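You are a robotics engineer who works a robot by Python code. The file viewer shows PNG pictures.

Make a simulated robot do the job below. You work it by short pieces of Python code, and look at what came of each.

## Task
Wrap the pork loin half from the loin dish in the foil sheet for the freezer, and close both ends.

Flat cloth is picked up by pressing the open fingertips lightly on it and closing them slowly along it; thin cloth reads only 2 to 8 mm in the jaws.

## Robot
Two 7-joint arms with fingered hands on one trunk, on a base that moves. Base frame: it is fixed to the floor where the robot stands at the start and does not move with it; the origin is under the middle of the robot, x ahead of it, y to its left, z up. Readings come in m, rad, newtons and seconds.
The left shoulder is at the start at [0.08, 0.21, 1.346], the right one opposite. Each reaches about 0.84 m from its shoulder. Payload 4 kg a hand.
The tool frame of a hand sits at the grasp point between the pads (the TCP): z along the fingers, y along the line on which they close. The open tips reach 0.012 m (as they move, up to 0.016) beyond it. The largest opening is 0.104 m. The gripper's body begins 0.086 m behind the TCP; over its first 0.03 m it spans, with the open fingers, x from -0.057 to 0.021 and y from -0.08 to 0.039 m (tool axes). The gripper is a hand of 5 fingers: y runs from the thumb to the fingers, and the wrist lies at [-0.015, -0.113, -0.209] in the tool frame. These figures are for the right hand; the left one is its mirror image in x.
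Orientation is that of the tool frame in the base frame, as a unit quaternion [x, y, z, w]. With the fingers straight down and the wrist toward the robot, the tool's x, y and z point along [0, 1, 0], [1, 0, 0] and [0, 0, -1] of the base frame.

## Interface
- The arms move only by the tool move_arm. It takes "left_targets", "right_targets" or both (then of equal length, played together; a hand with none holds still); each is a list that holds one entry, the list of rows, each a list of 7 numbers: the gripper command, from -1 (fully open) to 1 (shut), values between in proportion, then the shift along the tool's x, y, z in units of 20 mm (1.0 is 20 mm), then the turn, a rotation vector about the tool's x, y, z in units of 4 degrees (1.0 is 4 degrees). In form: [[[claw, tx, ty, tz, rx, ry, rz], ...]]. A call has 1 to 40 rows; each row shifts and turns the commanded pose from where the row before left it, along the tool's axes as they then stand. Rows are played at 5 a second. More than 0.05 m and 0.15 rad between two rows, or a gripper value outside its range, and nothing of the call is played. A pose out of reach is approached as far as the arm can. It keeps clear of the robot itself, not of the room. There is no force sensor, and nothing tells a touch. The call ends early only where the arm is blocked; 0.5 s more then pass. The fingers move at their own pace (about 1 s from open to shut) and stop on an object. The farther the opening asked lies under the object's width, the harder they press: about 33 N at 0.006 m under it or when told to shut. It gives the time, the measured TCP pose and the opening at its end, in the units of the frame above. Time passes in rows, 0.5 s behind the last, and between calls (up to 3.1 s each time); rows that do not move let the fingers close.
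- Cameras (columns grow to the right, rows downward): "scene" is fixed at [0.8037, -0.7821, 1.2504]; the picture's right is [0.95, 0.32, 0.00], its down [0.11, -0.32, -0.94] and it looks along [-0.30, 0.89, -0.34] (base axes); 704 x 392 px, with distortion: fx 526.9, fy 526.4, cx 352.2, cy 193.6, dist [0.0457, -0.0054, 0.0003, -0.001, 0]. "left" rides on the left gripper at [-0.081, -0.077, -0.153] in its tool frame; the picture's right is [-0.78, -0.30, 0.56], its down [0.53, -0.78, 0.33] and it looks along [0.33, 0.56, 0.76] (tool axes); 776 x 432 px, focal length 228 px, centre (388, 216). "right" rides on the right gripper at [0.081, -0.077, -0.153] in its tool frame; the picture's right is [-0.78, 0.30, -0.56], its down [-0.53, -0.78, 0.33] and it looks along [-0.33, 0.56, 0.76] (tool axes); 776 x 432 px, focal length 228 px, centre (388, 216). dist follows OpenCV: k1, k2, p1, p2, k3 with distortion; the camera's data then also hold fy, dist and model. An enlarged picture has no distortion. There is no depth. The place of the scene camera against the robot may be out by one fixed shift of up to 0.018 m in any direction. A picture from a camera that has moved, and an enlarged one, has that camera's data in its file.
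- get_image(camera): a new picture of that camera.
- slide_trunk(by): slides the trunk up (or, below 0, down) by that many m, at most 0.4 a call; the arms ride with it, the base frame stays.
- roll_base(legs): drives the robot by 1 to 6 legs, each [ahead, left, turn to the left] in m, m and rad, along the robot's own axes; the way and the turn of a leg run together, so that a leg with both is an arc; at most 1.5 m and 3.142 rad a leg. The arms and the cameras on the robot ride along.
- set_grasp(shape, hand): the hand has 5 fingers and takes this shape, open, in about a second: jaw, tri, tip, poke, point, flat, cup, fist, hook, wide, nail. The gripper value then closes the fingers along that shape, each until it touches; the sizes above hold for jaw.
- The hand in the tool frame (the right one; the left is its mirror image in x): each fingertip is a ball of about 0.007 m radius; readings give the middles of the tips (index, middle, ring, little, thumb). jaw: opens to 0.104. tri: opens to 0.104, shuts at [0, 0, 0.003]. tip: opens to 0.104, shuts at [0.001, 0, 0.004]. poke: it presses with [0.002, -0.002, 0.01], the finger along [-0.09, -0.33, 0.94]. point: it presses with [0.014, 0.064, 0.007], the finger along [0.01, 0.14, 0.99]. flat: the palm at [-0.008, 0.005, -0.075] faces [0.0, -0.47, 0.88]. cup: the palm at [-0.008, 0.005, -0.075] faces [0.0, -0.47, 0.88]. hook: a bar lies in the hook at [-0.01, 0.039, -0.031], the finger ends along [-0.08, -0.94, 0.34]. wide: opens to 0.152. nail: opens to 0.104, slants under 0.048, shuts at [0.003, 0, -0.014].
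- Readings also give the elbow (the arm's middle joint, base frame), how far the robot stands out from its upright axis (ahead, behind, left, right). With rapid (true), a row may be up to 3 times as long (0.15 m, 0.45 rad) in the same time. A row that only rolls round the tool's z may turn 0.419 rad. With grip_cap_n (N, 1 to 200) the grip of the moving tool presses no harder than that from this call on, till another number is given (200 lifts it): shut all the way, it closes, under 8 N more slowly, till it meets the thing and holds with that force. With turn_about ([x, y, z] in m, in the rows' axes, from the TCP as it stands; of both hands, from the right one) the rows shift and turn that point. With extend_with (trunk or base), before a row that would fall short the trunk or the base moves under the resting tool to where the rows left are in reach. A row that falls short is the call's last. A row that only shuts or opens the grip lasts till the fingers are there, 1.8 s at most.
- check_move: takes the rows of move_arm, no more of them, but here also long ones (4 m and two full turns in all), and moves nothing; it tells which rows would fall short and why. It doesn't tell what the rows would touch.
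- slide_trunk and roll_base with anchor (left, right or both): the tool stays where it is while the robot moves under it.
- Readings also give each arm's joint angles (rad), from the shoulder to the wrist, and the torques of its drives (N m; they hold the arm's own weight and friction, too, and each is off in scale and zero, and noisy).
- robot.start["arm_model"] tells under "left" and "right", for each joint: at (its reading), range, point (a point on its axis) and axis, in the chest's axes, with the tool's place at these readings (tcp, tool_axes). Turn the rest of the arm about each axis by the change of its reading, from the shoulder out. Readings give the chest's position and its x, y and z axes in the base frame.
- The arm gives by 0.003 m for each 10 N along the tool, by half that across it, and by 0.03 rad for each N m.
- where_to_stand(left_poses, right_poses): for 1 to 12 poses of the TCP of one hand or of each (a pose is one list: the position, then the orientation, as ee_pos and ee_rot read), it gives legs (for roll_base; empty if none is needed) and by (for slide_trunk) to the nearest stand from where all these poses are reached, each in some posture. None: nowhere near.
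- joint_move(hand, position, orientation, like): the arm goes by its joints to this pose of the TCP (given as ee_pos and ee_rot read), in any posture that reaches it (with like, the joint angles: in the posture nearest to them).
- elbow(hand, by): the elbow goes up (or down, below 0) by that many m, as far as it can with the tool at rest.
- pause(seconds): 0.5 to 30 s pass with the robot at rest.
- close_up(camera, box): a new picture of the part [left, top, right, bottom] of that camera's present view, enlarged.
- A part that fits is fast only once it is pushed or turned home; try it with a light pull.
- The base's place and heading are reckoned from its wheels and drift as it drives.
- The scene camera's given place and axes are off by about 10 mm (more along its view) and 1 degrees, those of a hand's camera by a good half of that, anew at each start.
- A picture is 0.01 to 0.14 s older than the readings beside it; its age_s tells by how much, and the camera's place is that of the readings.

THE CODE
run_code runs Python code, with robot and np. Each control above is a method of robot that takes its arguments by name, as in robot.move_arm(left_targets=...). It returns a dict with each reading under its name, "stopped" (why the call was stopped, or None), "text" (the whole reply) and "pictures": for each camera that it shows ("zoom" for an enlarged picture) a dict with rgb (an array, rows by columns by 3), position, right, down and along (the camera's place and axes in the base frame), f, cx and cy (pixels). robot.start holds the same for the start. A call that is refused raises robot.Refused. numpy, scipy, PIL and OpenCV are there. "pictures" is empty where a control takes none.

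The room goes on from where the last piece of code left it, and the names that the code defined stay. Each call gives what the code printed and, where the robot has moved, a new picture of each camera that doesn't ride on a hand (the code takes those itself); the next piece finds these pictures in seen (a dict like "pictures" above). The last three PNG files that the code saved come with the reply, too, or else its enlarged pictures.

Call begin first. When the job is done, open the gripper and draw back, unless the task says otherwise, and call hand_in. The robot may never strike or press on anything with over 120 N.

Request:
begin()

```text
The code runs in /workdir/runs/start0.
t: 0.0
left_ee_pos: [0.5946, 0.1544, 1.1204]
left_ee_rot: [0.707, 0.707, 0.0, -0.001]
left_gripper_width: 0.1035
left_shape: jaw
left_fingertips: [[-0.0051, 0.0576, 0.003], [0.0109, 0.0588, 0.004], [0.0275, 0.0603, -0.0003], [0.0436, 0.057, -0.0187], [-0.0003, -0.0594, 0.0019]]
left_joint angles: [-0.063, 0.757, -0.052, 1.55, -0.033, -1.663, 0.099]
left_joint torques: [-0.07, 17.85, -0.07, 3.86, -0.08, 0.71, 0.04]
left_elbow: [0.2688, 0.1997, 1.1153]
right_ee_pos: [0.3913, -0.3001, 1.1079]
right_ee_rot: [0.707, 0.707, 0.0, -0.002]
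right_gripper_width: 0.1037
right_shape: jaw
right_fingertips: [[0.0064, 0.0584, 0.0034], [-0.0108, 0.0584, 0.0038], [-0.0278, 0.059, 0.0003], [-0.0432, 0.0566, -0.0191], [-0.0007, -0.0586, 0.0018]]
right_joint angles: [-0.01, 0.374, 0.557, 2.246, 0.154, -2.005, -0.466]
right_joint torques: [0.29, 9.34, -1.26, 2.98, 0.26, 1.09, -0.06]
right_elbow: [0.174, -0.1961, 1.059]
trunk travel left (down, up): [-0.721, 0.119]
robot x, y, heading: [-0.0003, 0.0073, 0.003]
stands out: [0.671, 0.27, 0.278, 0.362]
chest position: [0.0034, -0.0004, 1.3458]
chest axes: [[1.0, 0.0, -0.0025], [0.0, 1.0, 0.0003], [0.0025, -0.0003, 1.0]]
at 0 s; pictures: scene
```

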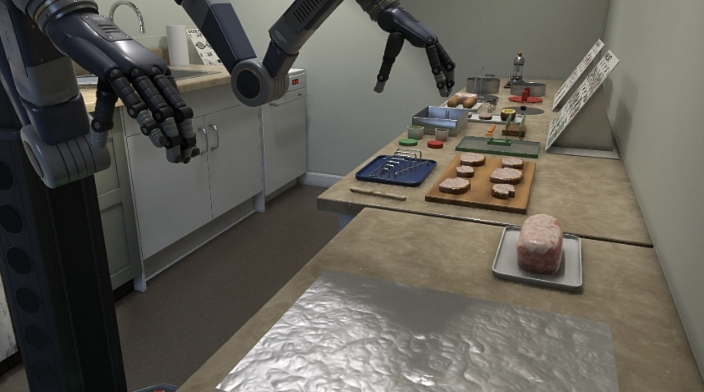

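```python
from PIL import Image
import json
print({k:v for k,v in robot.start.items() if k not in('pictures','text')})
def save(p,name):
    Image.fromarray(p['rgb']).save(name)
def info(p): return {k:(np.round(v,4).tolist() if isinstance(v,(list,np.ndarray)) else v) for k,v in p.items() if k!='rgb'}
for c in ['left','right']:
    r=robot.get_image(camera=c)
    p=r['pictures'][c]; save(p,c+'.png'); print(info(p))
print(info(robot.start['pictures']['scene']))
r=robot.close_up(camera='scene',box=[200,150,704,392])
save(r['pictures']['zoom'],'z.png')
```

```text
{'stopped': None, 't': 0.0, 'left_ee_pos': [0.5946, 0.1544, 1.1204], 'left_ee_rot': [0.707, 0.707, 0.0, -0.001], 'left_gripper_width': 0.1035, 'left_shape': 'jaw', 'left_fingertips': [[-0.0051, 0.0576, 0.003], [0.0109, 0.0588, 0.004], [0.0275, 0.0603, -0.0003], [0.0436, 0.057, -0.0187], [-0.0003, -0.0594, 0.0019]], 'left_joint angles': [-0.063, 0.757, -0.052, 1.55, -0.033, -1.663, 0.099], 'left_joint torques': [-0.07, 17.85, -0.07, 3.86, -0.08, 0.71, 0.04], 'left_elbow': [0.2688, 0.1997, 1.1153], 'right_ee_pos': [0.3913, -0.3001, 1.1079], 'right_ee_rot': [0.707, 0.707, 0.0, -0.002], 'right_gripper_width': 0.1037, 'right_shape': 'jaw', 'right_fingertips': [[0.0064, 0.0584, 0.0034], [-0.0108, 0.0584, 0.0038], [-0.0278, 0.059, 0.0003], [-0.0432, 0.0566, -0.0191], [-0.0007, -0.0586, 0.0018]], 'right_joint angles': [-0.01, 0.374, 0.557, 2.246, 0.154, -2.005, -0.466], 'right_joint torques': [0.29, 9.34, -1.26, 2.98, 0.26, 1.09, -0.06], 'right_elbow': [0.174, -0.1961, 1.059], 'trunk travel left (down, up)': [-0.721, 0.119], 'robot x, y, heading': [-0.0003, 0.0073, 0.003], 'stands out': [0.671, 0.27, 0.278, 0.362], 'chest position': [0.0034, -0.0004, 1.3458], 'chest axes': [[1.0, 0.0, -0.0025], [0.0, 1.0, 0.0003], [0.0025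, -0.0003, 1.0]], 'arm_model': {'left': {'at': [-0.06336, 0.75782, -0.05288, 1.55038, -0.03246, -1.66365, 0.10018], 'range': [[-1.8675, 1.8675], [-1.15192, 2.16421], [-2.56563, 2.56563], [0.03491, 2.56563], [-2.86234, 2.86234], [-2.00713, 2.00713], [-3.00197, 3.00197]], 'point': [[0.0765, 0.2104, 0.0702], [0.0766, 0.2104, 0.0002], [0.1385, 0.2064, -0.065], [0.2686, 0.1992, -0.2309], [0.3255, 0.1905, -0.1515], [0.475, 0.1702, -0.0142], [0.5173, 0.1702, -0.0699]], 'axis': [[-0.0025, 0.0003, 1.0], [-0.0634, -0.998, 0.0001], [-0.6877, 0.0437, 0.7247], [-0.1015, -0.9942, -0.0363], [-0.7328, 0.0993, -0.6732], [-0.0795, -0.995, -0.0602], [-0.6049, 0.0002, 0.7963]], 'slides': [False, False, False, False, False, False, False], 'tcp': [0.5892, 0.1552, -0.223], 'tool_axes': [[-0.0001, 1.0, -0.0003], [1.0, 0.0001, 0.0039], [0.0039, -0.0003, -1.0]]}, 'right': {'at': [-0.01065, 0.3728, 0.55746, 2.24694, 0.15341, -2.00521, -0.46583], 'range': [[-1.8675, 1.8675], [-1.15192, 2.16421], [-2.56563, 2.56563], [0.03491, 2.56563], [-2.86234, 2.86234], [-2.00713, 2.00713], [-3.00197, 3.00197]], 'point': [[0.0765, -0.2096, 0.0703], [0.0766, -0.2096, 0.0003], [0.1096, -0.2093, -0.0834], [0.1707, -0.1981, -0.285], [0.1926, -0.2309, -0.1952], [0.2723, -0.3142, -0.0269], [0.3146, -0.3141, -0.0827]], 'axis': [[0.0025, -0.0003, -1.0], [0.0107, -0.9999, 0.0003], [0.3665, 0.0036, -0.9304], [-0.4832, -0.8538, -0.1937], [0.3909, -0.4083, 0.8249], [-0.3578, -0.8932, -0.2725], [0.6047, 0.0008, -0.7964]], 'slides': [False, False, False, False, False, False, False], 'tcp': [0.3865, -0.2989, -0.2357], 'tool_axes': [[0.0001, 1.0, 0.0011], [1.0, -0.0001, 0.0036], [0.0036, 0.0011, -1.0]]}}}
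{'position': [0.5172, 0.0737, 1.2732], 'right': [-0.2965, -0.777, -0.5554], 'down': [-0.7777, 0.534, -0.3318], 'along': [0.5543, 0.3336, -0.7625], 'f': 228.5, 'cx': 388.0, 'cy': 216.0, 'age_s': 0.051}
{'position': [0.315, -0.2191, 1.2603], 'right': [0.2974, -0.7763, 0.5557], 'down': [-0.7778, -0.5345, -0.3305], 'along': [0.5536, -0.3339, -0.7629], 'f': 228.5, 'cx': 388.0, 'cy': 216.0, 'age_s': 0.019}
{'position': [0.8037, -0.7821, 1.2504], 'right': [0.9483, 0.3175, 0.0], 'down': [0.1066, -0.3184, -0.9419], 'along': [-0.299, 0.8932, -0.3358], 'f': 526.9, 'cx': 352.2, 'cy': 193.6, 'fy': 526.4, 'dist': [0.0457, -0.0054, 0.0003, -0.001, 0.0], 'model': 'radial', 'age_s': 0.052}
at 0 s; pictures: left.png, right.png, z.png
```

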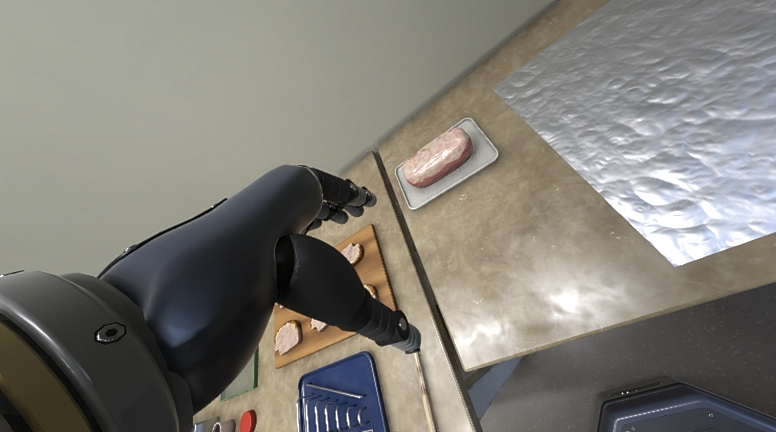

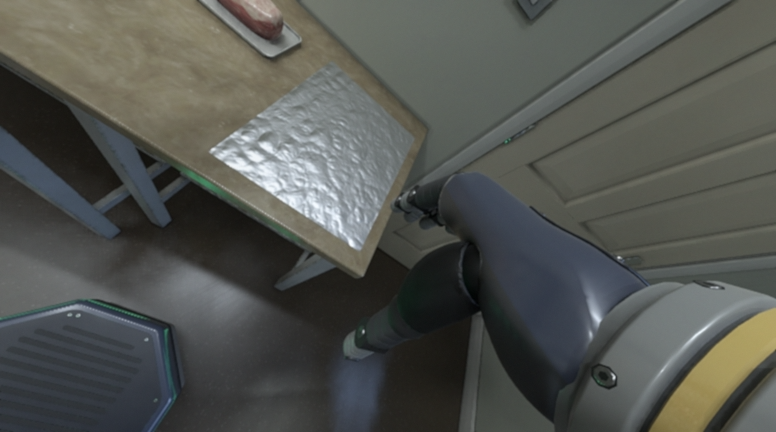

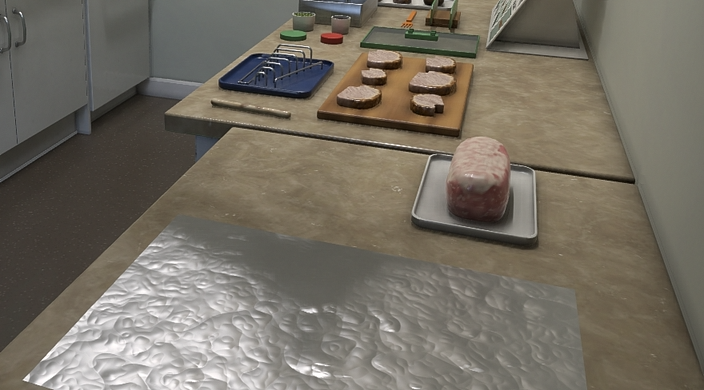

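```python
import cv2
from scipy.spatial.transform import Rotation as Rot
np.set_printoptions(precision=4,suppress=True)
def ray(p,u,v):
    f=p['f'];fy=p.get('fy',f)
    x=(u-p['cx'])/f;y=(v-p['cy'])/fy
    if p.get('dist') is not None:
        K=np.array([[f,0,p['cx']],[0,fy,p['cy']],[0,0,1]])
        x,y=cv2.undistortPoints(np.array([[[u,v]]],float),K,np.array(p['dist']))[0,0]
    d=np.array(p['along'])+x*np.array(p['right'])+y*np.array(p['down'])
    return np.array(p['position']),d/np.linalg.norm(d)
def tri(*obs):
    A=np.zeros((3,3));b=np.zeros(3);rs=[ray(*o) for o in obs]
    for o,d in rs:
        M=np.eye(3)-np.outer(d,d);A+=M;b+=M@o
    X=np.linalg.solve(A,b)
    return X,[round(float(np.linalg.norm(np.cross(X-o,d))),4) for o,d in rs]
def onz(p,u,v,z):
    o,d=ray(p,u,v);return o+d*(z-o[2])/d[2]
def proj(p,X):
    X=np.array(X,float)-np.array(p['position'])
    x,y,z=X@np.array(p['right']),X@np.array(p['down']),X@np.array(p['along'])
    x/=z;y/=z
    if p.get('dist') is not None:
        k1,k2,p1,p2,k3=p['dist'];r2=x*x+y*y;s=1+k1*r2+k2*r2*r2
        x,y=x*s+2*p1*x*y+p2*(r2+2*x*x),y*s+p1*(r2+2*y*y)+2*p2*x*y
    return np.array([p['cx']+p['f']*x,p['cy']+p.get('fy',p['f'])*y])
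def img(c):
    return robot.get_image(camera=c)['pictures'][c]
def zoom(c,box):
    return robot.close_up(camera=c,box=box)['pictures']['zoom']
L0=img('left');R0=img('right');S0=img('scene')
print(tri((L0,495,91),(R0,333,63),(S0,610,322)))
print(tri((L0,676,266),(R0,210,151),(S0,323,270)))
print(tri((L0,495,91),(R0,333,63)))
print(tri((L0,676,266),(R0,210,151)))
zl=zoom('left',[370,100,530,220]);save(zl,'zl.png');print(info(zl))
zs=zoom('scene',[470,190,630,310]);save(zs,'zs.png');print(info(zs))
zr=zoom('right',[180,0,460,290]);save(zr,'zr.png');print(info(zr))
```

```text
(array([ 0.937 , -0.0884,  0.847 ]), [0.0045, 0.0046, 0.0011])
(array([ 0.5175, -0.0684,  0.8489]), [0.0047, 0.0067, 0.0047])
(array([ 0.9436, -0.089 ,  0.8415]), [0.0041, 0.0041])
(array([ 0.5168, -0.0667,  0.8585]), [0.004, 0.004])
{'position': [0.5172, 0.0737, 1.2732], 'right': [-0.2965, -0.777, -0.5554], 'down': [-0.7777, 0.534, -0.3318], 'along': [0.5543, 0.3336, -0.7625], 'f': 822.7, 'cx': 164.8, 'cy': 417.6, 'age_s': 0.051}
{'position': [0.8037, -0.7821, 1.2504], 'right': [0.9483, 0.3175, 0.0], 'down': [0.1066, -0.3184, -0.9419], 'along': [-0.299, 0.8932, -0.3358], 'f': 1720.1, 'cx': -288.4, 'cy': 11.7, 'age_s': 0.052}
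{'position': [0.315, -0.2191, 1.2603], 'right': [0.2974, -0.7763, 0.5557], 'down': [-0.7778, -0.5345, -0.3305], 'along': [0.5536, -0.3339, -0.7629], 'f': 340.4, 'cx': 489.3, 'cy': 321.8, 'age_s': 0.019}
at 0 s; pictures: zl.png, zs.png, zr.png
```

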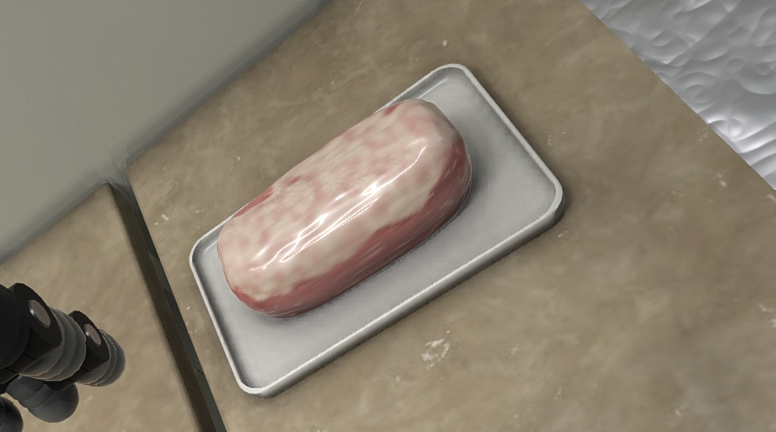

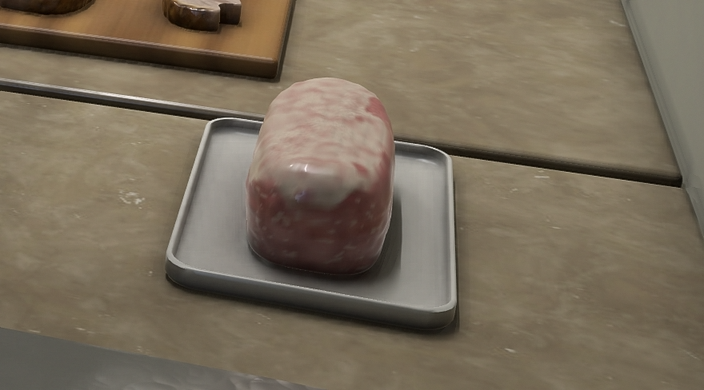

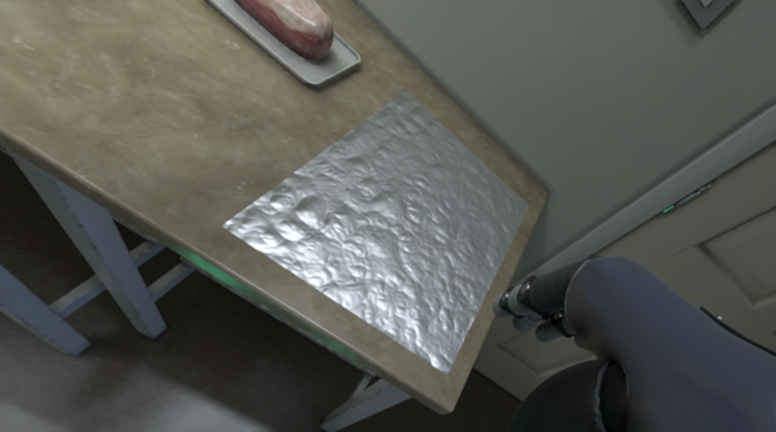

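```python
Z=0.85
print('foil R',[onz(zr,*q,Z) for q in [(408,92),(223,226),(447,374),(528,206)]])
print('table R',[onz(zr,*q,Z) for q in [(549,192),(452,405),(0,132),(355,0)]])
print('foil L',[onz(L0,*q,Z) for q in [(495,91),(676,266)]])
print('foil S',[onz(S0,*q,Z) for q in [(610,322),(323,270),(216,388),(618,390)]])
print('table L',[onz(L0,*q,Z) for q in [(377,150),(464,368),(776,275),(555,0)]])
print('dish L',[onz(zl,*q,Z+0.012) for q in [(458,60),(568,200),(252,400),(186,250)]])
print('dish S',[onz(zs,*q,Z+0.012) for q in [(458,315),(163,268),(208,117),(453,150)]])
print('loin L',[onz(zl,*q,Z+0.045) for q in [(445,125),(240,280),(310,160),(385,260)]])
print('loin S',[onz(zs,*q,Z+0.005) for q in [(250,250),(380,262),(312,272)]])
print('loin S top',[onz(zs,*q,Z+0.07) for q in [(310,190),(330,82)]])
```

```text
foil R [array([ 0.9298, -0.0895,  0.85  ]), array([ 0.5155, -0.0617,  0.85  ]), array([ 0.4997, -0.3676,  0.85  ]), array([ 0.9102, -0.387 ,  0.85  ])]
table R [array([ 1.0014, -0.4216,  0.85  ]), array([ 0.4651, -0.3912,  0.85  ]), array([0.4818, 0.1026, 0.85  ]), array([1.0328, 0.0736, 0.85  ])]
foil L [array([ 0.9403, -0.0885,  0.85  ]), array([ 0.5201, -0.0721,  0.85  ])]
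foil S [array([ 0.9356, -0.0919,  0.85  ]), array([ 0.5189, -0.0789,  0.85  ]), array([ 0.5079, -0.3727,  0.85  ]), array([ 0.9279, -0.2334,  0.85  ])]
table L [array([1.0418, 0.2171, 0.85  ]), array([0.4949, 0.2296, 0.85  ]), array([ 0.4818, -0.1266,  0.85  ]), array([ 1.0483, -0.2922,  0.85  ])]
dish L [array([ 0.9135, -0.0147,  0.862 ]), array([ 0.7841, -0.0081,  0.862 ]), array([0.7896, 0.1948, 0.862 ]), array([0.926 , 0.1924, 0.862 ])]
dish S [array([ 0.9053, -0.0277,  0.862 ]), array([ 0.7758, -0.0242,  0.862 ]), array([0.7851, 0.1708, 0.862 ]), array([0.9154, 0.1659, 0.862 ])]
loin L [array([0.8483, 0.0188, 0.895 ]), array([0.8452, 0.1602, 0.895 ]), array([0.8898, 0.0883, 0.895 ]), array([0.7956, 0.0841, 0.895 ])]
loin S [array([0.8144, 0.0222, 0.855 ]), array([0.8748, 0.0292, 0.855 ]), array([0.8435, 0.008 , 0.855 ])]
loin S top [array([ 0.8357, -0.0422,  0.92  ]), array([0.8446, 0.0956, 0.92  ])]
at 0 s; pictures: none, as the robot has not moved
```

```python
print('door floor',[onz(R0,*q,0) for q in [(385,252),(412,270),(470,330),(460,425)]])
print('legs floor',[onz(R0,*q,0) for q in [(110,235),(163,224),(280,288)]])
for zb in [0.15,0.25,0.3]:
    print('base',zb,[onz(R0,*q,zb) for q in [(88,300),(175,322),(183,385)]],[onz(L0,*q,zb) for q in [(602,400),(668,380)]])
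print(tri((R0,88,301),(L0,668,380)))
qd=[0.7071,0.7071,0,0]
print(robot.where_to_stand(left_poses=[[0.847,0.087,0.875]+qd,[0.847,0.087,1.0]+qd,[0.72,-0.228,0.875]+qd])['text'])
print(robot.where_to_stand(left_poses=[[0.55,-0.15,0.85]+qd,[0.90,-0.15,0.85]+qd,[0.72,-0.15,1.05]+qd],right_poses=[[0.55,-0.31,0.85]+qd,[0.90,-0.31,0.85]+qd,[0.72,-0.31,1.05]+qd])['text'])
```

```text
door floor [array([ 0.9697, -0.8443,  0.    ]), array([ 0.9608, -1.0915,  0.    ]), array([ 0.7861, -1.7403,  0.    ]), array([ 0.2242, -1.7304,  0.    ])]
legs floor [array([0.4242, 0.2674, 0.    ]), array([0.5377, 0.1736, 0.    ]), array([ 0.5024, -0.3702,  0.    ])]
base 0.15 [array([0.2305, 0.1172, 0.15  ]), array([ 0.2496, -0.1093,  0.15  ]), array([ 0.1023, -0.2433,  0.15  ])] [array([0.2638, 0.0997, 0.15  ]), array([ 0.2719, -0.0835,  0.15  ])]
base 0.25 [array([0.2381, 0.0869, 0.25  ]), array([ 0.2555, -0.1192,  0.25  ]), array([ 0.1215, -0.2411,  0.25  ])] [array([0.2864, 0.0974, 0.25  ]), array([ 0.2937, -0.0695,  0.25  ])]
base 0.3 [array([0.2419, 0.0717, 0.3   ]), array([ 0.2585, -0.1242,  0.3   ]), array([ 0.131, -0.24 ,  0.3  ])] [array([0.2977, 0.0962, 0.3   ]), array([ 0.3046, -0.0625,  0.3   ])]
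(array([ 0.3058, -0.0165,  0.5295]), [0.0502, 0.0502])
legs: [[0.225, -0.15, 0.0]]
by: -0.1
legs: [[0.375, -0.075, 0.0], [0.0, 0.0, -0.262]]
by: 0.0
at 0 s; pictures: scene
```

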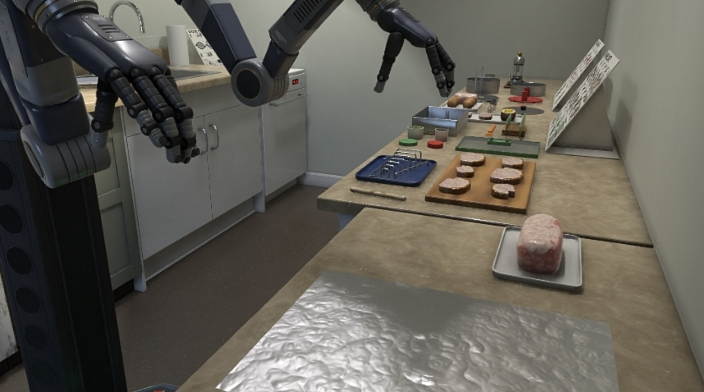

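```python
from scipy.optimize import least_squares
AM=robot.start['arm_model']
def fk(h,q,full=False):
    m=AM[h];Rr=np.eye(3);t=np.zeros(3);pts=[]
    for i in range(7):
        a=np.array(m['axis'][i]);a=a/np.linalg.norm(a);p=np.array(m['point'][i])
        pts.append(Rr@p+t)
        Ri=Rot.from_rotvec(a*(q[i]-m['at'][i])).as_matrix()
        t=Rr@(p-Ri@p)+t;Rr=Rr@Ri
    T=Rot.from_matrix(np.array(m['tool_axes']).T).as_matrix()
    if full: return Rr@np.array(m['tcp'])+t,Rr@T,np.array(pts)
    return Rr@np.array(m['tcp'])+t,Rr@T
def ik(h,p,Rm,chest,q0=None,n=1,head=0.0):
    Rz=Rot.from_euler('z',head).as_matrix()
    pc=Rz.T@(np.array(p)-np.array(chest));Rc=Rz.T@Rm
    rg=np.array(AM[h]['range']);best=None
    rs=np.random.RandomState(0)
    for k in range(n):
        s=np.array(q0 if q0 is not None else AM[h]['at']) if k==0 else rs.uniform(rg[:,0],rg[:,1])
        s=np.clip(s,rg[:,0]+.03,rg[:,1]-.03)
        def f(q):
            a,b=fk(h,q)
            return np.r_[a-pc,0.2*Rot.from_matrix(b@Rc.T).as_rotvec(),0.001*(q-s)]
        r=least_squares(f,s,bounds=(rg[:,0]+.02,rg[:,1]-.02),max_nfev=60)
        e=np.linalg.norm(r.fun[:6])
        if best is None or e<best[0]-1e-4: best=(e,r.x)
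        if e<1e-3: break
    return best
RD=np.array([[0,1,0],[1,0,0],[0,0,-1.]])  # columns = tool axes
def Rz(d): return Rot.from_euler('z',d,degrees=True).as_matrix()
def Ry(d): return Rot.from_euler('y',d,degrees=True).as_matrix()
def Rx(d): return Rot.from_euler('x',d,degrees=True).as_matrix()
for chest in [(0.22,-0.2,1.346),(0.25,-0.2,1.25),(0.25,-0.2,1.2),(0.28,-0.15,1.25),(0.28,-0.15,1.346)]:
    out=[]
    for h,p in [('left',(0.847,0.087,0.875)),('left',(0.72,-0.228,0.875)),('left',(0.54,-0.15,0.85)),('left',(0.9,-0.15,0.85)),('left',(0.72,-0.15,1.05)),('right',(0.54,-0.3,0.85)),('right',(0.9,-0.3,0.85)),('right',(0.6,-0.3,1.05))]:
        out.append(round(ik(h,p,RD,chest)[0],3))
    print(chest,out)
```

```text
(0.22, -0.2, 1.346) [np.float64(0.0), np.float64(0.0), np.float64(0.0), np.float64(0.0), np.float64(0.0), np.float64(0.0), np.float64(0.0), np.float64(0.0)]
(0.25, -0.2, 1.25) [np.float64(0.0), np.float64(0.0), np.float64(0.0), np.float64(0.0), np.float64(0.0), np.float64(0.0), np.float64(0.0), np.float64(0.0)]
(0.25, -0.2, 1.2) [np.float64(0.0), np.float64(0.0), np.float64(0.0), np.float64(0.0), np.float64(0.0), np.float64(0.0), np.float64(0.0), np.float64(0.0)]
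(0.28, -0.15, 1.25) [np.float64(0.0), np.float64(0.0), np.float64(0.0), np.float64(0.0), np.float64(0.0), np.float64(0.0), np.float64(0.0), np.float64(0.0)]
(0.28, -0.15, 1.346) [np.float64(0.0), np.float64(0.0), np.float64(0.0), np.float64(0.0), np.float64(0.0), np.float64(0.0), np.float64(0.0), np.float64(0.0)]
at 0 s; pictures: none, as the robot has not moved
```

```python
ST={}
def upd(r):
    for k,v in r.items():
        if k not in('pictures','text'): ST[k]=v
    return r
def pose(h): return np.array(ST[h+'_ee_pos']),Rot.from_quat(ST[h+'_ee_rot']).as_matrix()
def show(h=None):
    for hh in ([h] if h else ['left','right']):
        p,Rm=pose(hh)
        print(hh,p,'y',Rm[:,1].round(3),'z',Rm[:,2].round(3),'w',ST[hh+'_gripper_width'],'q',ST[hh+'_joint angles'],'tq',ST[hh+'_joint torques'],'el',ST[hh+'_elbow'])
    print('t',ST['t'],'stopped',ST['stopped'])
r=upd(robot.roll_base(legs=[[0,-0.2,0],[0.22,0,0]]))
print(r['text'])
L1=img('left');R1=img('right');save(L1,'left.png');save(R1,'right.png')
```

```text
t: 3.8
left_ee_pos: [0.8119, -0.044, 1.1196]
left_ee_rot: [0.708, 0.706, 0.0, -0.001]
left_gripper_width: 0.1036
left_shape: jaw
left_fingertips: [[-0.0051, 0.0576, 0.003], [0.0109, 0.0588, 0.004], [0.0275, 0.0603, -0.0003], [0.0436, 0.057, -0.0187], [-0.0003, -0.0594, 0.0019]]
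left_joint angles: [-0.063, 0.757, -0.052, 1.55, -0.033, -1.665, 0.099]
left_joint torques: [-0.05, 17.26, -0.09, 4.03, -0.1, 0.64, 0.05]
left_elbow: [0.4894, 0.0013, 1.1156]
right_ee_pos: [0.6091, -0.4979, 1.1072]
right_ee_rot: [0.708, 0.706, 0.0, -0.002]
right_gripper_width: 0.1037
right_shape: jaw
right_fingertips: [[0.0064, 0.0584, 0.0034], [-0.0108, 0.0584, 0.0038], [-0.0278, 0.059, 0.0003], [-0.0432, 0.0566, -0.0191], [-0.0007, -0.0586, 0.0018]]
right_joint angles: [-0.01, 0.375, 0.557, 2.246, 0.152, -2.007, -0.466]
right_joint torques: [0.77, 8.6, -0.99, 3.23, 0.32, 0.96, -0.1]
right_elbow: [0.3908, -0.3975, 1.0625]
trunk travel left (down, up): [-0.721, 0.119]
robot x, y, heading: [0.215, -0.1996, 0.001]
stands out: [0.671, 0.27, 0.278, 0.362]
chest position: [0.2202, -0.1987, 1.3453]
chest axes: [[1.0, -0.0025, -0.0029], [0.0025, 1.0, 0.0003], [0.0029, -0.0003, 1.0]]
at 4 s; pictures: scene, left.png, right.png
```

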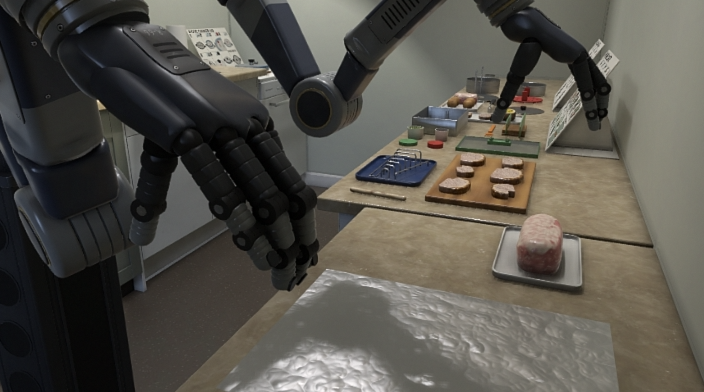

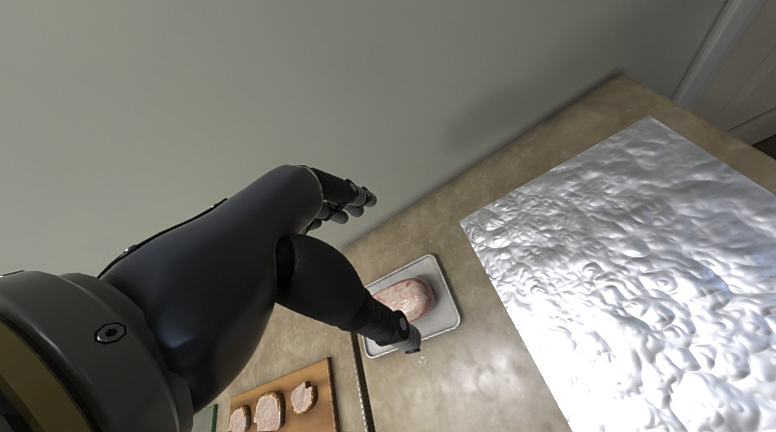

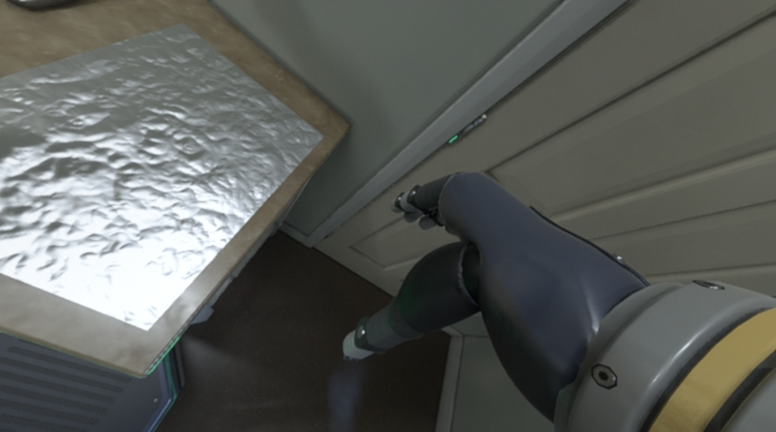

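```python
from scipy.spatial.transform import Slerp
GR={'left':-1.0,'right':-1.0}
CMD={}
def cur(h):
    return CMD[h] if h in CMD else pose(h)
def mkrows(p,Rm,seq):
    rows=[]
    for (p2,R2,g) in seq:
        d=Rm.T@(p2-p)/0.02
        w=np.degrees(Rot.from_matrix(Rm.T@R2).as_rotvec())/4
        rows.append([float(g)]+d.tolist()+w.tolist());p,Rm=p2,R2
    return rows
def nsteps(p,Rm,p2,R2,step,rstep):
    a=np.linalg.norm(Rot.from_matrix(Rm.T@R2).as_rotvec())
    return max(1,int(np.ceil(np.linalg.norm(p2-p)/step-1e-6)),int(np.ceil(a/rstep-1e-6)))
def interp(p,Rm,g,p2,R2,g2,n):
    rv=Rot.from_matrix(Rm.T@R2).as_rotvec()
    return [(p+(p2-p)*k/n,Rm@Rot.from_rotvec(rv*k/n).as_matrix(),g+(g2-g)*k/n) for k in range(1,n+1)]
def plan(wps,step=0.025,rstep=0.12,gstep=2.0,meas=True):
    # wps: {hand:[(p,R,g),...]}
    s={h:(*(pose(h) if meas else cur(h)),GR[h]) for h in wps};st=dict(s)
    seq={h:[] for h in wps}
    for i in range(len(next(iter(wps.values())))):
        n=1;tg={}
        for h in wps:
            w=list(wps[h][i])+[None]*3
            p2=s[h][0] if w[0] is None else np.array(w[0],float);R2=s[h][1] if w[1] is None else w[1];g2=s[h][2] if w[2] is None else w[2]
            tg[h]=(p2,R2,g2);n=max(n,nsteps(s[h][0],s[h][1],p2,R2,step,rstep),int(np.ceil(abs(g2-s[h][2])/gstep-1e-6)))
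        for h in wps:
            seq[h]+=interp(*s[h],*tg[h],n);s[h]=tg[h]
    return st,seq
def go(wps,step=0.025,rstep=0.12,gstep=2.0,meas=False,check=False,**kw):
    st,seq=plan(wps,step,rstep,gstep,meas)
    rows={h:mkrows(st[h][0],st[h][1],seq[h]) for h in wps}
    N=len(next(iter(rows.values())))
    if check:
        print(robot.check_move(**{h+'_targets':[rows[h][:40]] for h in wps})['text']);return
    for i in range(0,N,40):
        r=upd(robot.move_arm(**{h+'_targets':[rows[h][i:i+40]] for h in wps},**kw))
        for h in wps:
            e=seq[h][min(N,i+40)-1];CMD[h]=(e[0],e[1]);GR[h]=e[2]
        if r['stopped']:
            print('STOPPED',r['stopped']);print(r['text'][:600])
            for h in wps: CMD.pop(h,None)
            return r
    for h in wps:
        p,Rm=pose(h);e=p-CMD[h][0];a=np.degrees(Rot.from_matrix(Rm@CMD[h][1].T).as_rotvec())
        print(h,'at',p,'err',(e*1000).round(1),'deg',a.round(1),'w',ST[h+'_gripper_width'])
    return r
def mv(h,p=None,Rm=None,g=None,**kw): return go({h:[(p,Rm,g)]},**kw)
def wid(w): return 1-2*w/0.104
mv('left',[0.80,0.17,1.05],RD)
show('left')
L2=img('left');save(L2,'left.png')
```

```text
left at [0.8006 0.1696 1.0493] err [ 0.6 -0.4 -0.7] deg [ 0.1  0.1 -0.2] w 0.1036
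left [0.8006 0.1696 1.0493] y [ 1.    -0.003 -0.001] z [-0.001  0.001 -1.   ] w 0.1036 q [0.346, 0.672, 0.117, 1.407, 0.197, -1.487, -0.415] tq [0.08, 18.3, -0.41, 4.77, 0.54, 0.58, 0.04] el [0.4606, 0.0669, 1.096]
t 6.7 stopped None
at 7 s; pictures: scene, left.png
```

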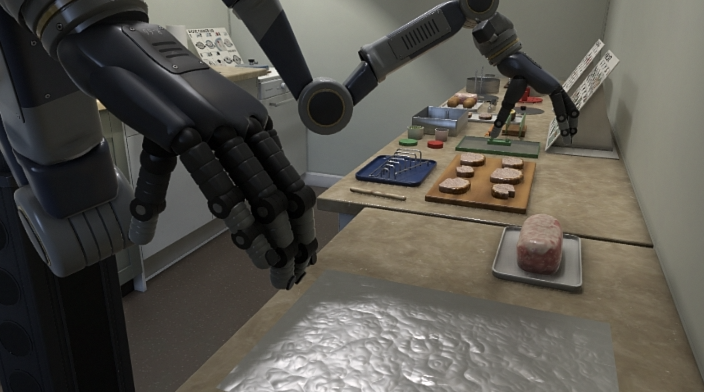

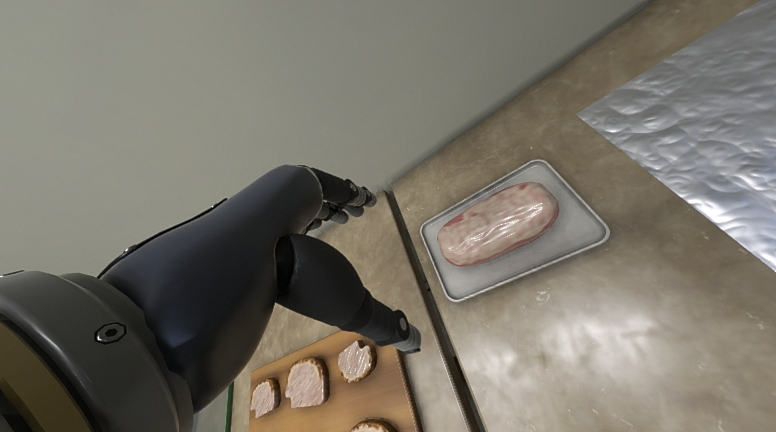

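```python
def projN(p,X):
    X=np.array(X,float)-np.array(p['position'])
    x,y,z=X@np.array(p['right']),X@np.array(p['down']),X@np.array(p['along'])
    z=np.where(z<1e-3,1e-3,z);x=x/z;y=y/z
    if p.get('dist') is not None:
        k1,k2,p1,p2,k3=p['dist'];r2=np.minimum(x*x+y*y,2);s=1+k1*r2+k2*r2*r2
        x,y=x*s+2*p1*x*y+p2*(r2+2*x*x),y*s+p1*(r2+2*y*y)+2*p2*x*y
    return p['cx']+p['f']*x,p['cy']+p.get('fy',p['f'])*y
def top(p,z,xr,yr,res=0.0007,grid=0.05):
    xs=np.arange(xr[1],xr[0],-res);ys=np.arange(yr[1],yr[0],-res)
    Y,X=np.meshgrid(ys,xs)
    u,v=projN(p,np.stack([X,Y,np.full_like(X,z)],-1))
    im=cv2.remap(p['rgb'],u.astype('f4'),v.astype('f4'),cv2.INTER_CUBIC)
    if grid:
        ov=im.copy()
        for x in np.arange(np.ceil(xr[0]/grid),xr[1]/grid)*grid:
            r_=int(round((xr[1]-x)/res));cv2.line(ov,(0,r_),(im.shape[1],r_),(255,255,0),1);cv2.putText(im,'%.2f'%x,(2,r_-2),0,0.4,(255,0,0),1)
        for y in np.arange(np.ceil(yr[0]/grid),yr[1]/grid)*grid:
            c=int(round((yr[1]-y)/res));cv2.line(ov,(c,0),(c,im.shape[0]),(255,255,0),1);cv2.putText(im,'%.2f'%y,(c+2,12),0,0.4,(255,0,0),1)
        im=cv2.addWeighted(im,.7,ov,.3,0)
    return im
def sv(im,n): Image.fromarray(im).save(n)
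z2=zoom('left',[400,130,630,320])
mv('left',[0.92,0.17,1.05],RD)
L3=img('left')
c=proj(L3,[0.85,0.09,0.88]);z3=zoom('left',[int(c[0]-120),int(c[1]-100),int(c[0]+120),int(c[1]+100)])
sv(np.hstack([top(z2,0.885,(0.75,0.96),(-0.05,0.22),0.0005,0.02),top(z3,0.885,(0.75,0.96),(-0.05,0.22),0.0005,0.02)]),'a.png')
save(L3,'left.png')
```

```text
left at [0.9191 0.1691 1.0506] err [-0.9 -0.9  0.6] deg [-0.1  0.2 -0.2] w 0.1036
at 8 s; pictures: scene, a.png, left.png
```

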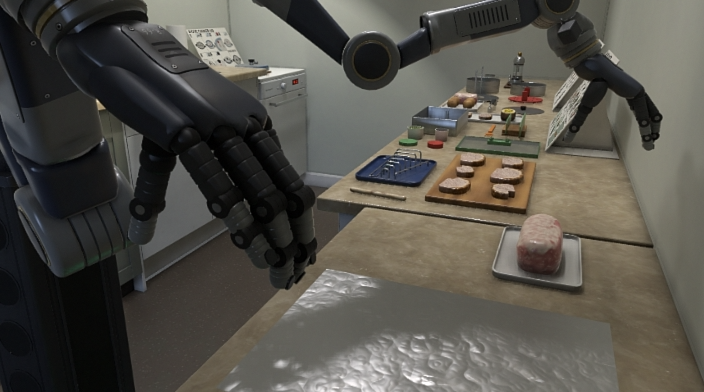

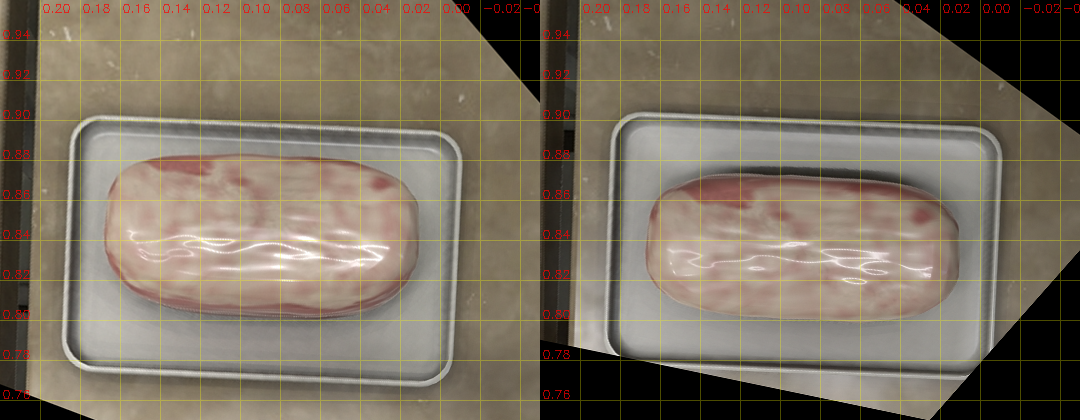

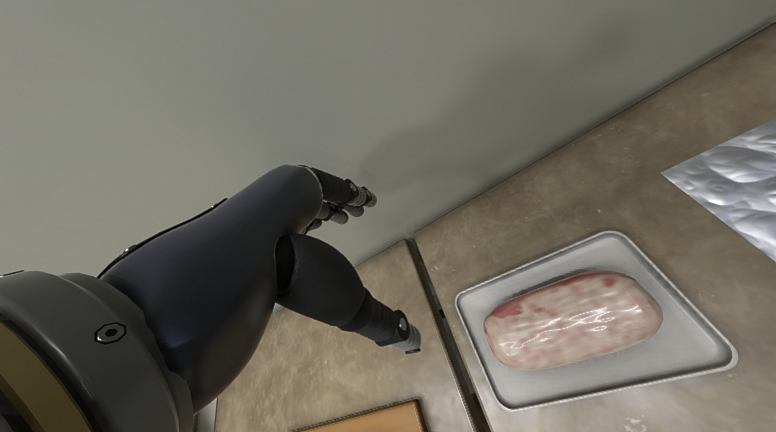

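```python
mv('left',[0.65,0.08,1.0],RD)
L4=img('left')
mv('left',[0.65,0.08,0.895],RD)
for z in np.arange(0.888,0.85,-0.002):
    st,seq=plan({'left':[([0.65,0.08,z],RD,None)]},meas=False)
    r=upd(robot.move_arm(left_targets=[mkrows(*st['left'][:2],seq['left'])]));CMD['left']=seq['left'][-1][:2]
    p,_=pose('left');print(round(z,4),p,round((p[2]-z)*1000,1),ST['left_joint torques'],np.array(ST['left_fingertips'])[:,2],r['stopped'])
    if p[2]-z>0.0025 or r['stopped']: break
L5=img('left');save(L5,'left.png')
```

```text
left at [0.6495 0.0789 0.9998] err [-0.5 -1.1 -0.2] deg [-0.1  0.1 -0.2] w 0.1036
left at [0.649  0.0791 0.8953] err [-1.  -0.9  0.3] deg [-0.1  0.1 -0.2] w 0.1036
0.888 [0.6493 0.0781 0.8888] 0.8 [-0.3, 5.87, -0.53, 5.35, 0.37, 0.72, 0.07] [ 0.003   0.004  -0.0003 -0.0187  0.0019] None
0.886 [0.6487 0.0791 0.8862] 0.2 [-0.45, 6.2, -0.36, 5.72, 0.35, 0.74, 0.08] [ 0.003   0.004  -0.0003 -0.0187  0.0019] None
0.884 [0.6479 0.0788 0.8831] -0.9 [0.17, 5.88, -0.13, 5.2, 0.55, 0.69, 0.0] [ 0.003   0.004  -0.0003 -0.0187  0.0019] None
0.882 [0.6483 0.0792 0.8822] 0.2 [-0.3, 6.05, -0.33, 5.41, 0.54, 0.72, 0.02] [ 0.003   0.004  -0.0003 -0.0187  0.0019] None
0.88 [0.6497 0.078  0.8788] -1.2 [0.03, 5.89, -0.27, 5.32, 0.55, 0.71, 0.0] [ 0.003   0.004  -0.0003 -0.0187  0.0019] None
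0.878 [0.648  0.079  0.8781] 0.1 [0.16, 5.85, -0.16, 5.2, 0.53, 0.67, 0.02] [ 0.003   0.004  -0.0003 -0.0187  0.0019] None
0.876 [0.6487 0.0774 0.8757] -0.3 [-0.4, 6.15, -0.39, 5.33, 0.44, 0.71, 0.02] [ 0.003   0.004  -0.0003 -0.0187  0.0019] None
0.874 [0.6476 0.079  0.8741] 0.1 [0.07, 6.14, -0.05, 5.29, 0.55, 0.7, 0.0] [ 0.003   0.004  -0.0003 -0.0187  0.0019] None
0.872 [0.6483 0.0782 0.8714] -0.6 [-0.19, 5.75, -0.47, 5.42, 0.51, 0.68, 0.03] [ 0.003   0.004  -0.0003 -0.0187  0.0019] None
0.87 [0.6486 0.0785 0.8709] 0.9 [0.14, 4.78, 0.08, 4.6, 0.26, 0.47, -0.01] [ 0.003   0.004  -0.0003 -0.0187  0.0019] None
0.868 [0.6498 0.0779 0.8706] 2.6 [-0.13, 3.5, -0.22, 3.06, 0.21, 0.22, 0.0] [ 0.003   0.0035 -0.0003 -0.0187  0.0019] None
at 19 s; pictures: scene, left.png
```

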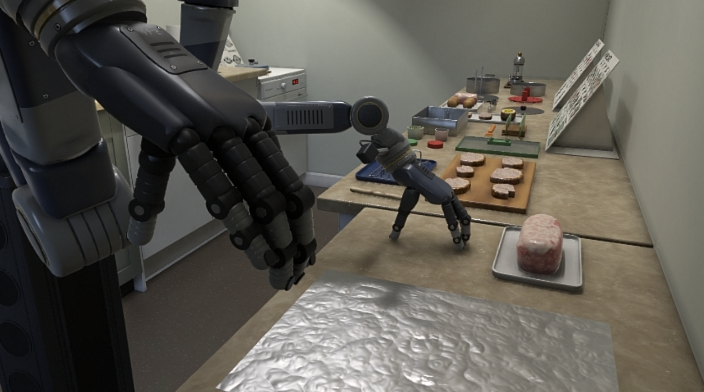

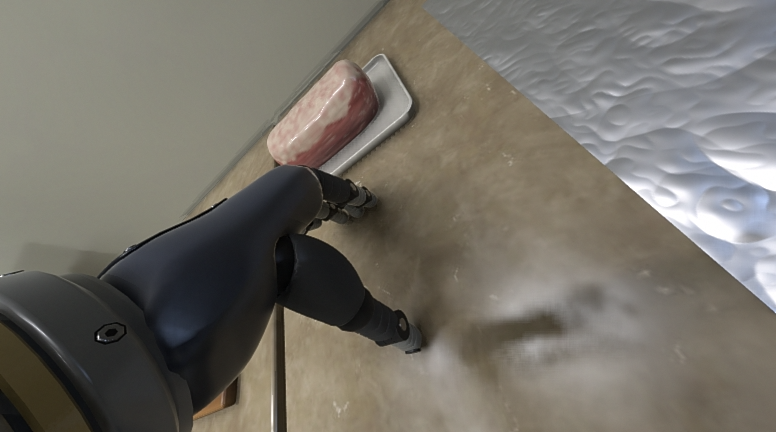

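```python
Z=0.860
mv('left',[0.65,0.08,1.0],RD)
print('far-left',[onz(p,*q,Z) for p,q in [(L0,(495,91)),(L1,(459,222)),(L2,(577,115)),(L3,(661,172)),(R0,(333,63)),(R1,(182,24)),(S0,(610,322))]])
print('far-right',[onz(p,*q,Z) for p,q in [(L1,(649,116)),(zr,(528,206)),(R1,(323,136))]])
print('near-left',[onz(p,*q,Z) for p,q in [(L0,(676,266)),(zr,(223,226)),(S0,(326,269))]])
print('near-right',[onz(p,*q,Z) for p,q in [(R1,(146,330)),(zr,(447,374))]])
print('table',[onz(R1,*q,Z) for q in [(349,124),(142,373),(0,328)]],onz(L1,621,72,Z))
# red spot on loin top
def untop(xr,yr,res,c,r_): return xr[1]-r_*res,yr[1]-c*res
for a,b in [((381,183),(380,216)),((243,182),(242,216))]:
    A=[*untop((0.75,0.96),(-0.05,0.22),0.0005,*a),0.885];B=[*untop((0.75,0.96),(-0.05,0.22),0.0005,*b),0.885]
    print(tri((z2,*proj(z2,A)),(z3,*proj(z3,B))))
sv(np.hstack([top(z3,0.90,(0.75,0.96),(-0.05,0.22),0.0005,0.02)]),'a.png')
```

```text
left at [0.6493 0.0796 1.0006] err [-0.7 -0.4  0.6] deg [ 0.1  0.1 -0.1] w 0.1037
far-left [array([ 0.9303, -0.0847,  0.86  ]), array([ 0.9307, -0.0812,  0.86  ]), array([ 0.9303, -0.0859,  0.86  ]), array([ 0.9301, -0.0867,  0.86  ]), array([ 0.9094, -0.0941,  0.86  ]), array([ 0.9146, -0.0846,  0.86  ]), array([ 0.9323, -0.1091,  0.86  ])]
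far-right [array([ 0.9194, -0.3874,  0.86  ]), array([ 0.8957, -0.3829,  0.86  ]), array([ 0.9007, -0.3794,  0.86  ])]
near-left [array([ 0.52  , -0.0687,  0.86  ]), array([ 0.5106, -0.0655,  0.86  ]), array([ 0.5292, -0.0919,  0.86  ])]
near-right [array([ 0.4926, -0.3569,  0.86  ]), array([ 0.4952, -0.364 ,  0.86  ])]
table [array([ 0.9828, -0.4088,  0.86  ]), array([ 0.4561, -0.3814,  0.86  ]), array([ 0.4609, -0.2605,  0.86  ])] [ 1.0096 -0.4212  0.86  ]
(array([0.8509, 0.0369, 0.9234]), [0.0003, 0.0003])
(array([0.8509, 0.0975, 0.9245]), [0.0003, 0.0003])
at 21 s; pictures: scene, a.png
```

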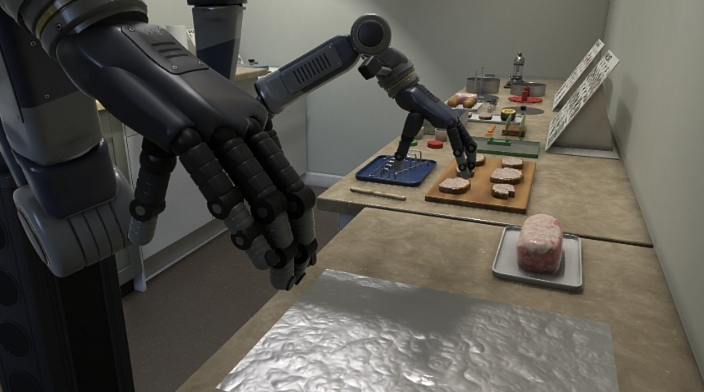

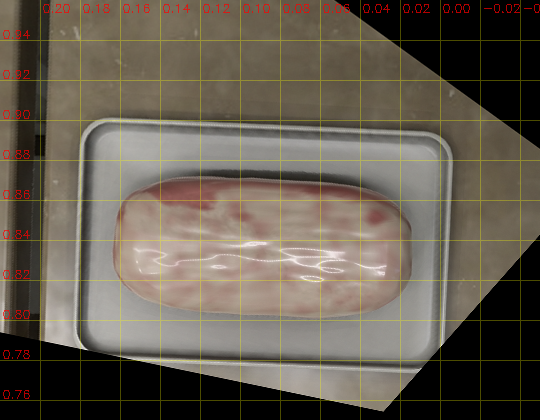

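```python
RF=Rz(-2.1)@RD
mv('left',[0.838,0.084,1.0],RF,g=wid(0.096))
mv('left',[0.838,0.084,0.945],RF,step=0.015)
a=img('left')
mv('left',[0.838,0.084,0.895],RF,step=0.01)
show('left');print(ST['left_fingertips'])
b=img('left');sv(np.vstack([a['rgb'],b['rgb']]),'left.png')
save(zoom('scene',[430,100,680,310]),'zs.png')
```

```text
left at [0.8382 0.0837 0.9998] err [ 0.2 -0.3 -0.2] deg [0.1 0.2 0.3] w 0.0939
left at [0.8371 0.0825 0.9463] err [-0.9 -1.5  1.3] deg [0.1 0.1 0.5] w 0.0939
left at [0.8378 0.0823 0.8952] err [-0.2 -1.7  0.2] deg [ 0.1 -0.1  0.5] w 0.0939
left [0.8378 0.0823 0.8952] y [ 1.    -0.028  0.001] z [ 0.001  0.001 -1.   ] w 0.0939 q [0.176, 0.534, 0.056, 1.068, 0.154, -0.976, -0.307] tq [-0.07, 17.41, -0.31, 5.16, 0.3, 0.62, 0.04] el [0.4295, 0.0359, 1.0773]
t 26.2 stopped None
[[-0.0068, 0.0557, 0.0037], [0.0119, 0.0562, 0.004], [0.0267, 0.0564, 0.0001], [0.0431, 0.0555, -0.017], [-0.0003, -0.056, 0.002]]
at 26 s; pictures: scene, left.png, zs.png
```

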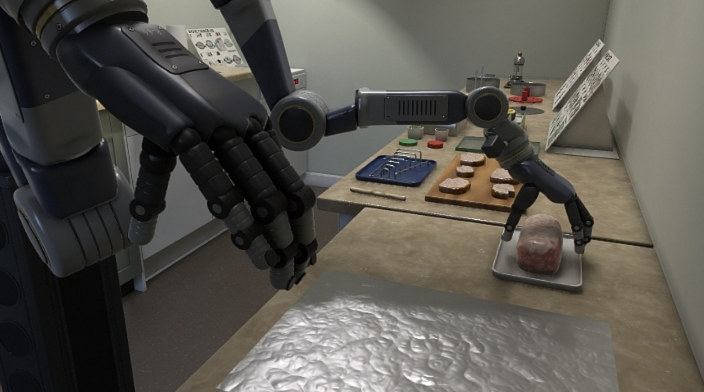

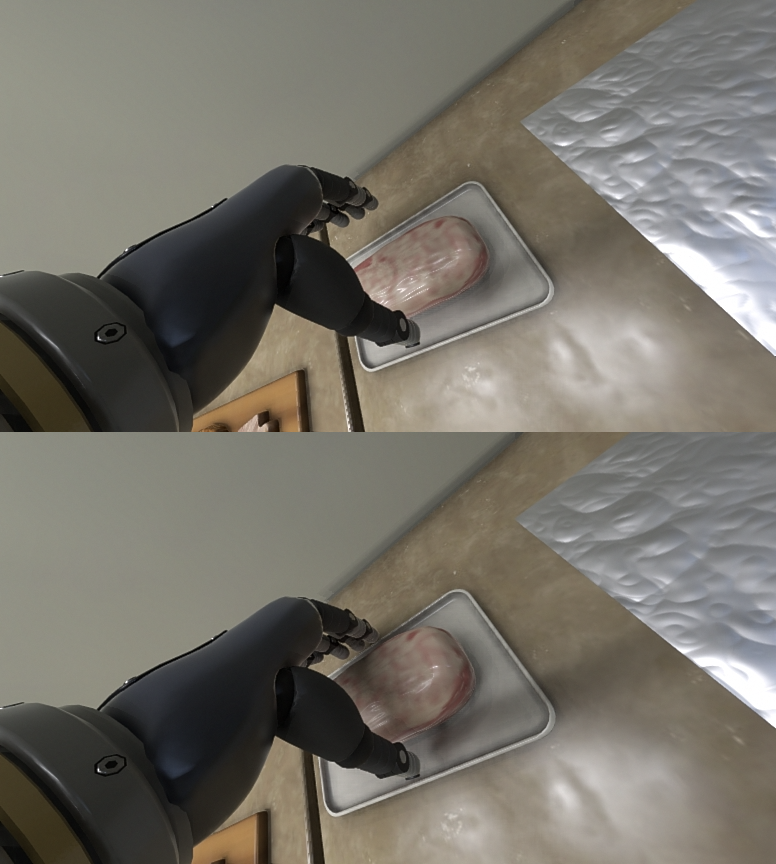

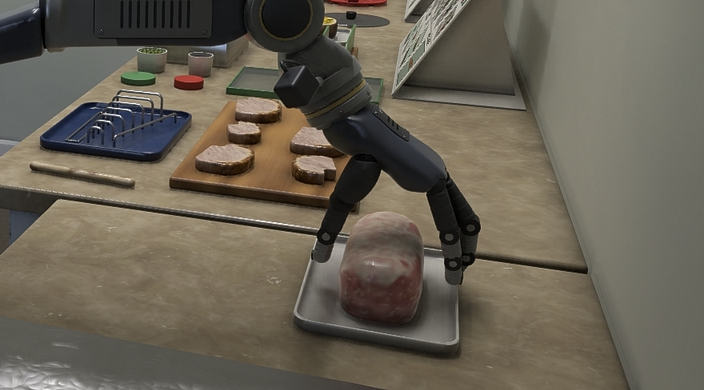

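```python
mv('left',[0.837,0.085,0.892],RF,step=0.01)
mv('left',g=wid(0.04),gstep=0.15,grip_cap_n=22)
upd(robot.pause(seconds=0.5))
show('left');print(ST['left_fingertips'])
mv('left',[0.837,0.085,0.925],RF,step=0.006)
show('left');print(ST['left_fingertips'])
save(img('left'),'left.png')
save(zoom('scene',[430,100,680,310]),'zs.png')
```

```text
left at [0.8371 0.0835 0.8915] err [ 0.1 -1.5 -0.5] deg [0.1 0.1 0.5] w 0.0939
left at [0.8369 0.0836 0.8916] err [-0.1 -1.4 -0.4] deg [0.2 0.1 0.3] w 0.0698
left [0.8367 0.0834 0.8916] y [ 1.    -0.031 -0.001] z [-0.001  0.004 -1.   ] w 0.0698 q [0.18, 0.527, 0.056, 1.066, 0.155, -0.97, -0.312] tq [-0.49, 14.6, -0.52, 4.52, 0.46, 0.23, 0.06] el [0.4294, 0.0322, 1.0723]
t 31.1 stopped None
[[-0.0058, 0.0405, 0.0042], [0.0104, 0.04, 0.0037], [0.0281, 0.0389, 0.0003], [0.0432, 0.0365, -0.0117], [0.0001, -0.0402, 0.0043]]
left at [0.8361 0.0839 0.9255] err [-0.9 -1.1  0.5] deg [0.1 0.1 0.3] w 0.0699
left [0.8361 0.0839 0.9255] y [ 1.    -0.031 -0.001] z [-0.001  0.001 -1.   ] w 0.0699 q [0.178, 0.541, 0.054, 1.155, 0.145, -1.072, -0.291] tq [0.06, 21.15, -0.22, 6.87, 0.61, 1.05, 0.06] el [0.434, 0.0345, 1.0797]
t 32.6 stopped None
[[-0.0049, 0.0399, 0.0045], [0.0104, 0.04, 0.0037], [0.0279, 0.0387, 0.0001], [0.0432, 0.0365, -0.0117], [-0.0009, -0.0398, 0.004]]
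at 33 s; pictures: scene, left.png, zs.png
```

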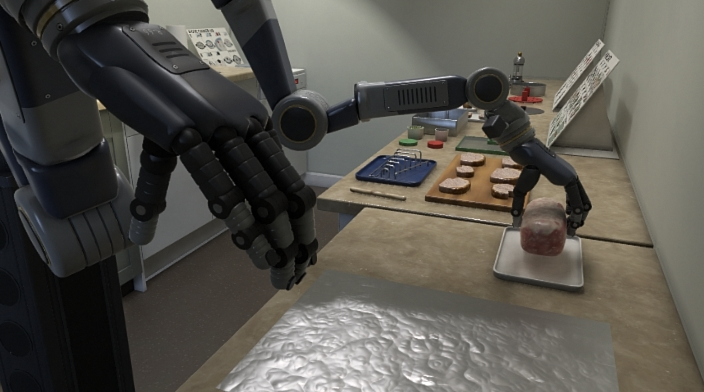

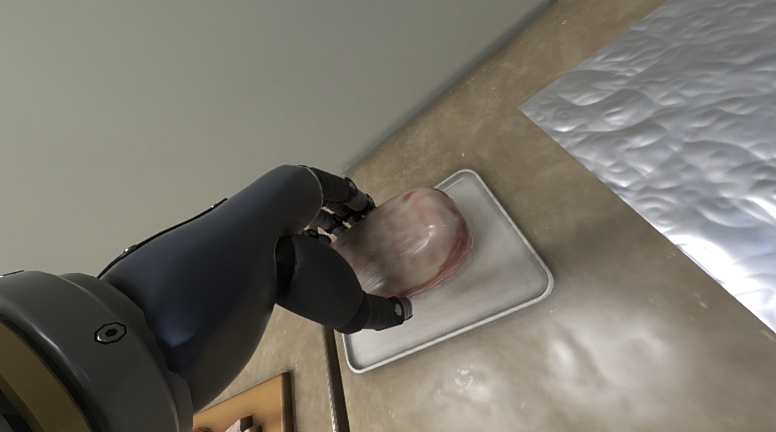

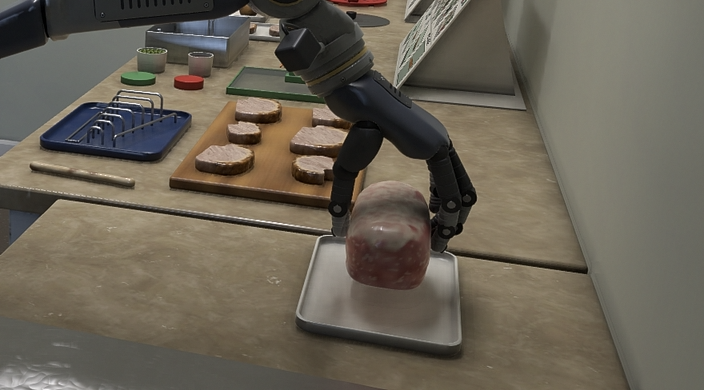

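```python
go({'left':[([0.837,0.085,0.945],RF),([0.719,-0.233,0.945],RF),([0.719,-0.233,0.91],RF)]},step=0.018)
L6=img('left');R6=img('right')
sv(np.vstack([L6['rgb'],R6['rgb']]),'left.png')
sv(np.hstack([top(L6,Z,(0.45,0.98),(-0.44,-0.02),0.0008),top(R6,Z,(0.45,0.98),(-0.44,-0.02),0.0008)]),'a.png')
show('left')
```

```text
left at [ 0.7194 -0.2361  0.9102] err [ 0.4 -3.1  0.2] deg [ 0.   0.2 -0. ] w 0.0662
left [ 0.7194 -0.2361  0.9102] y [ 0.999 -0.037 -0.003] z [-0.003  0.    -1.   ] w 0.0662 q [-0.471, 0.372, -0.227, 1.351, -0.325, -1.204, 0.707] tq [0.28, 16.54, 0.34, 6.9, -1.01, 0.93, 0.03] el [0.3795, -0.0267, 1.0587]
t 38.3 stopped None
at 38 s; pictures: scene, left.png, a.png
```

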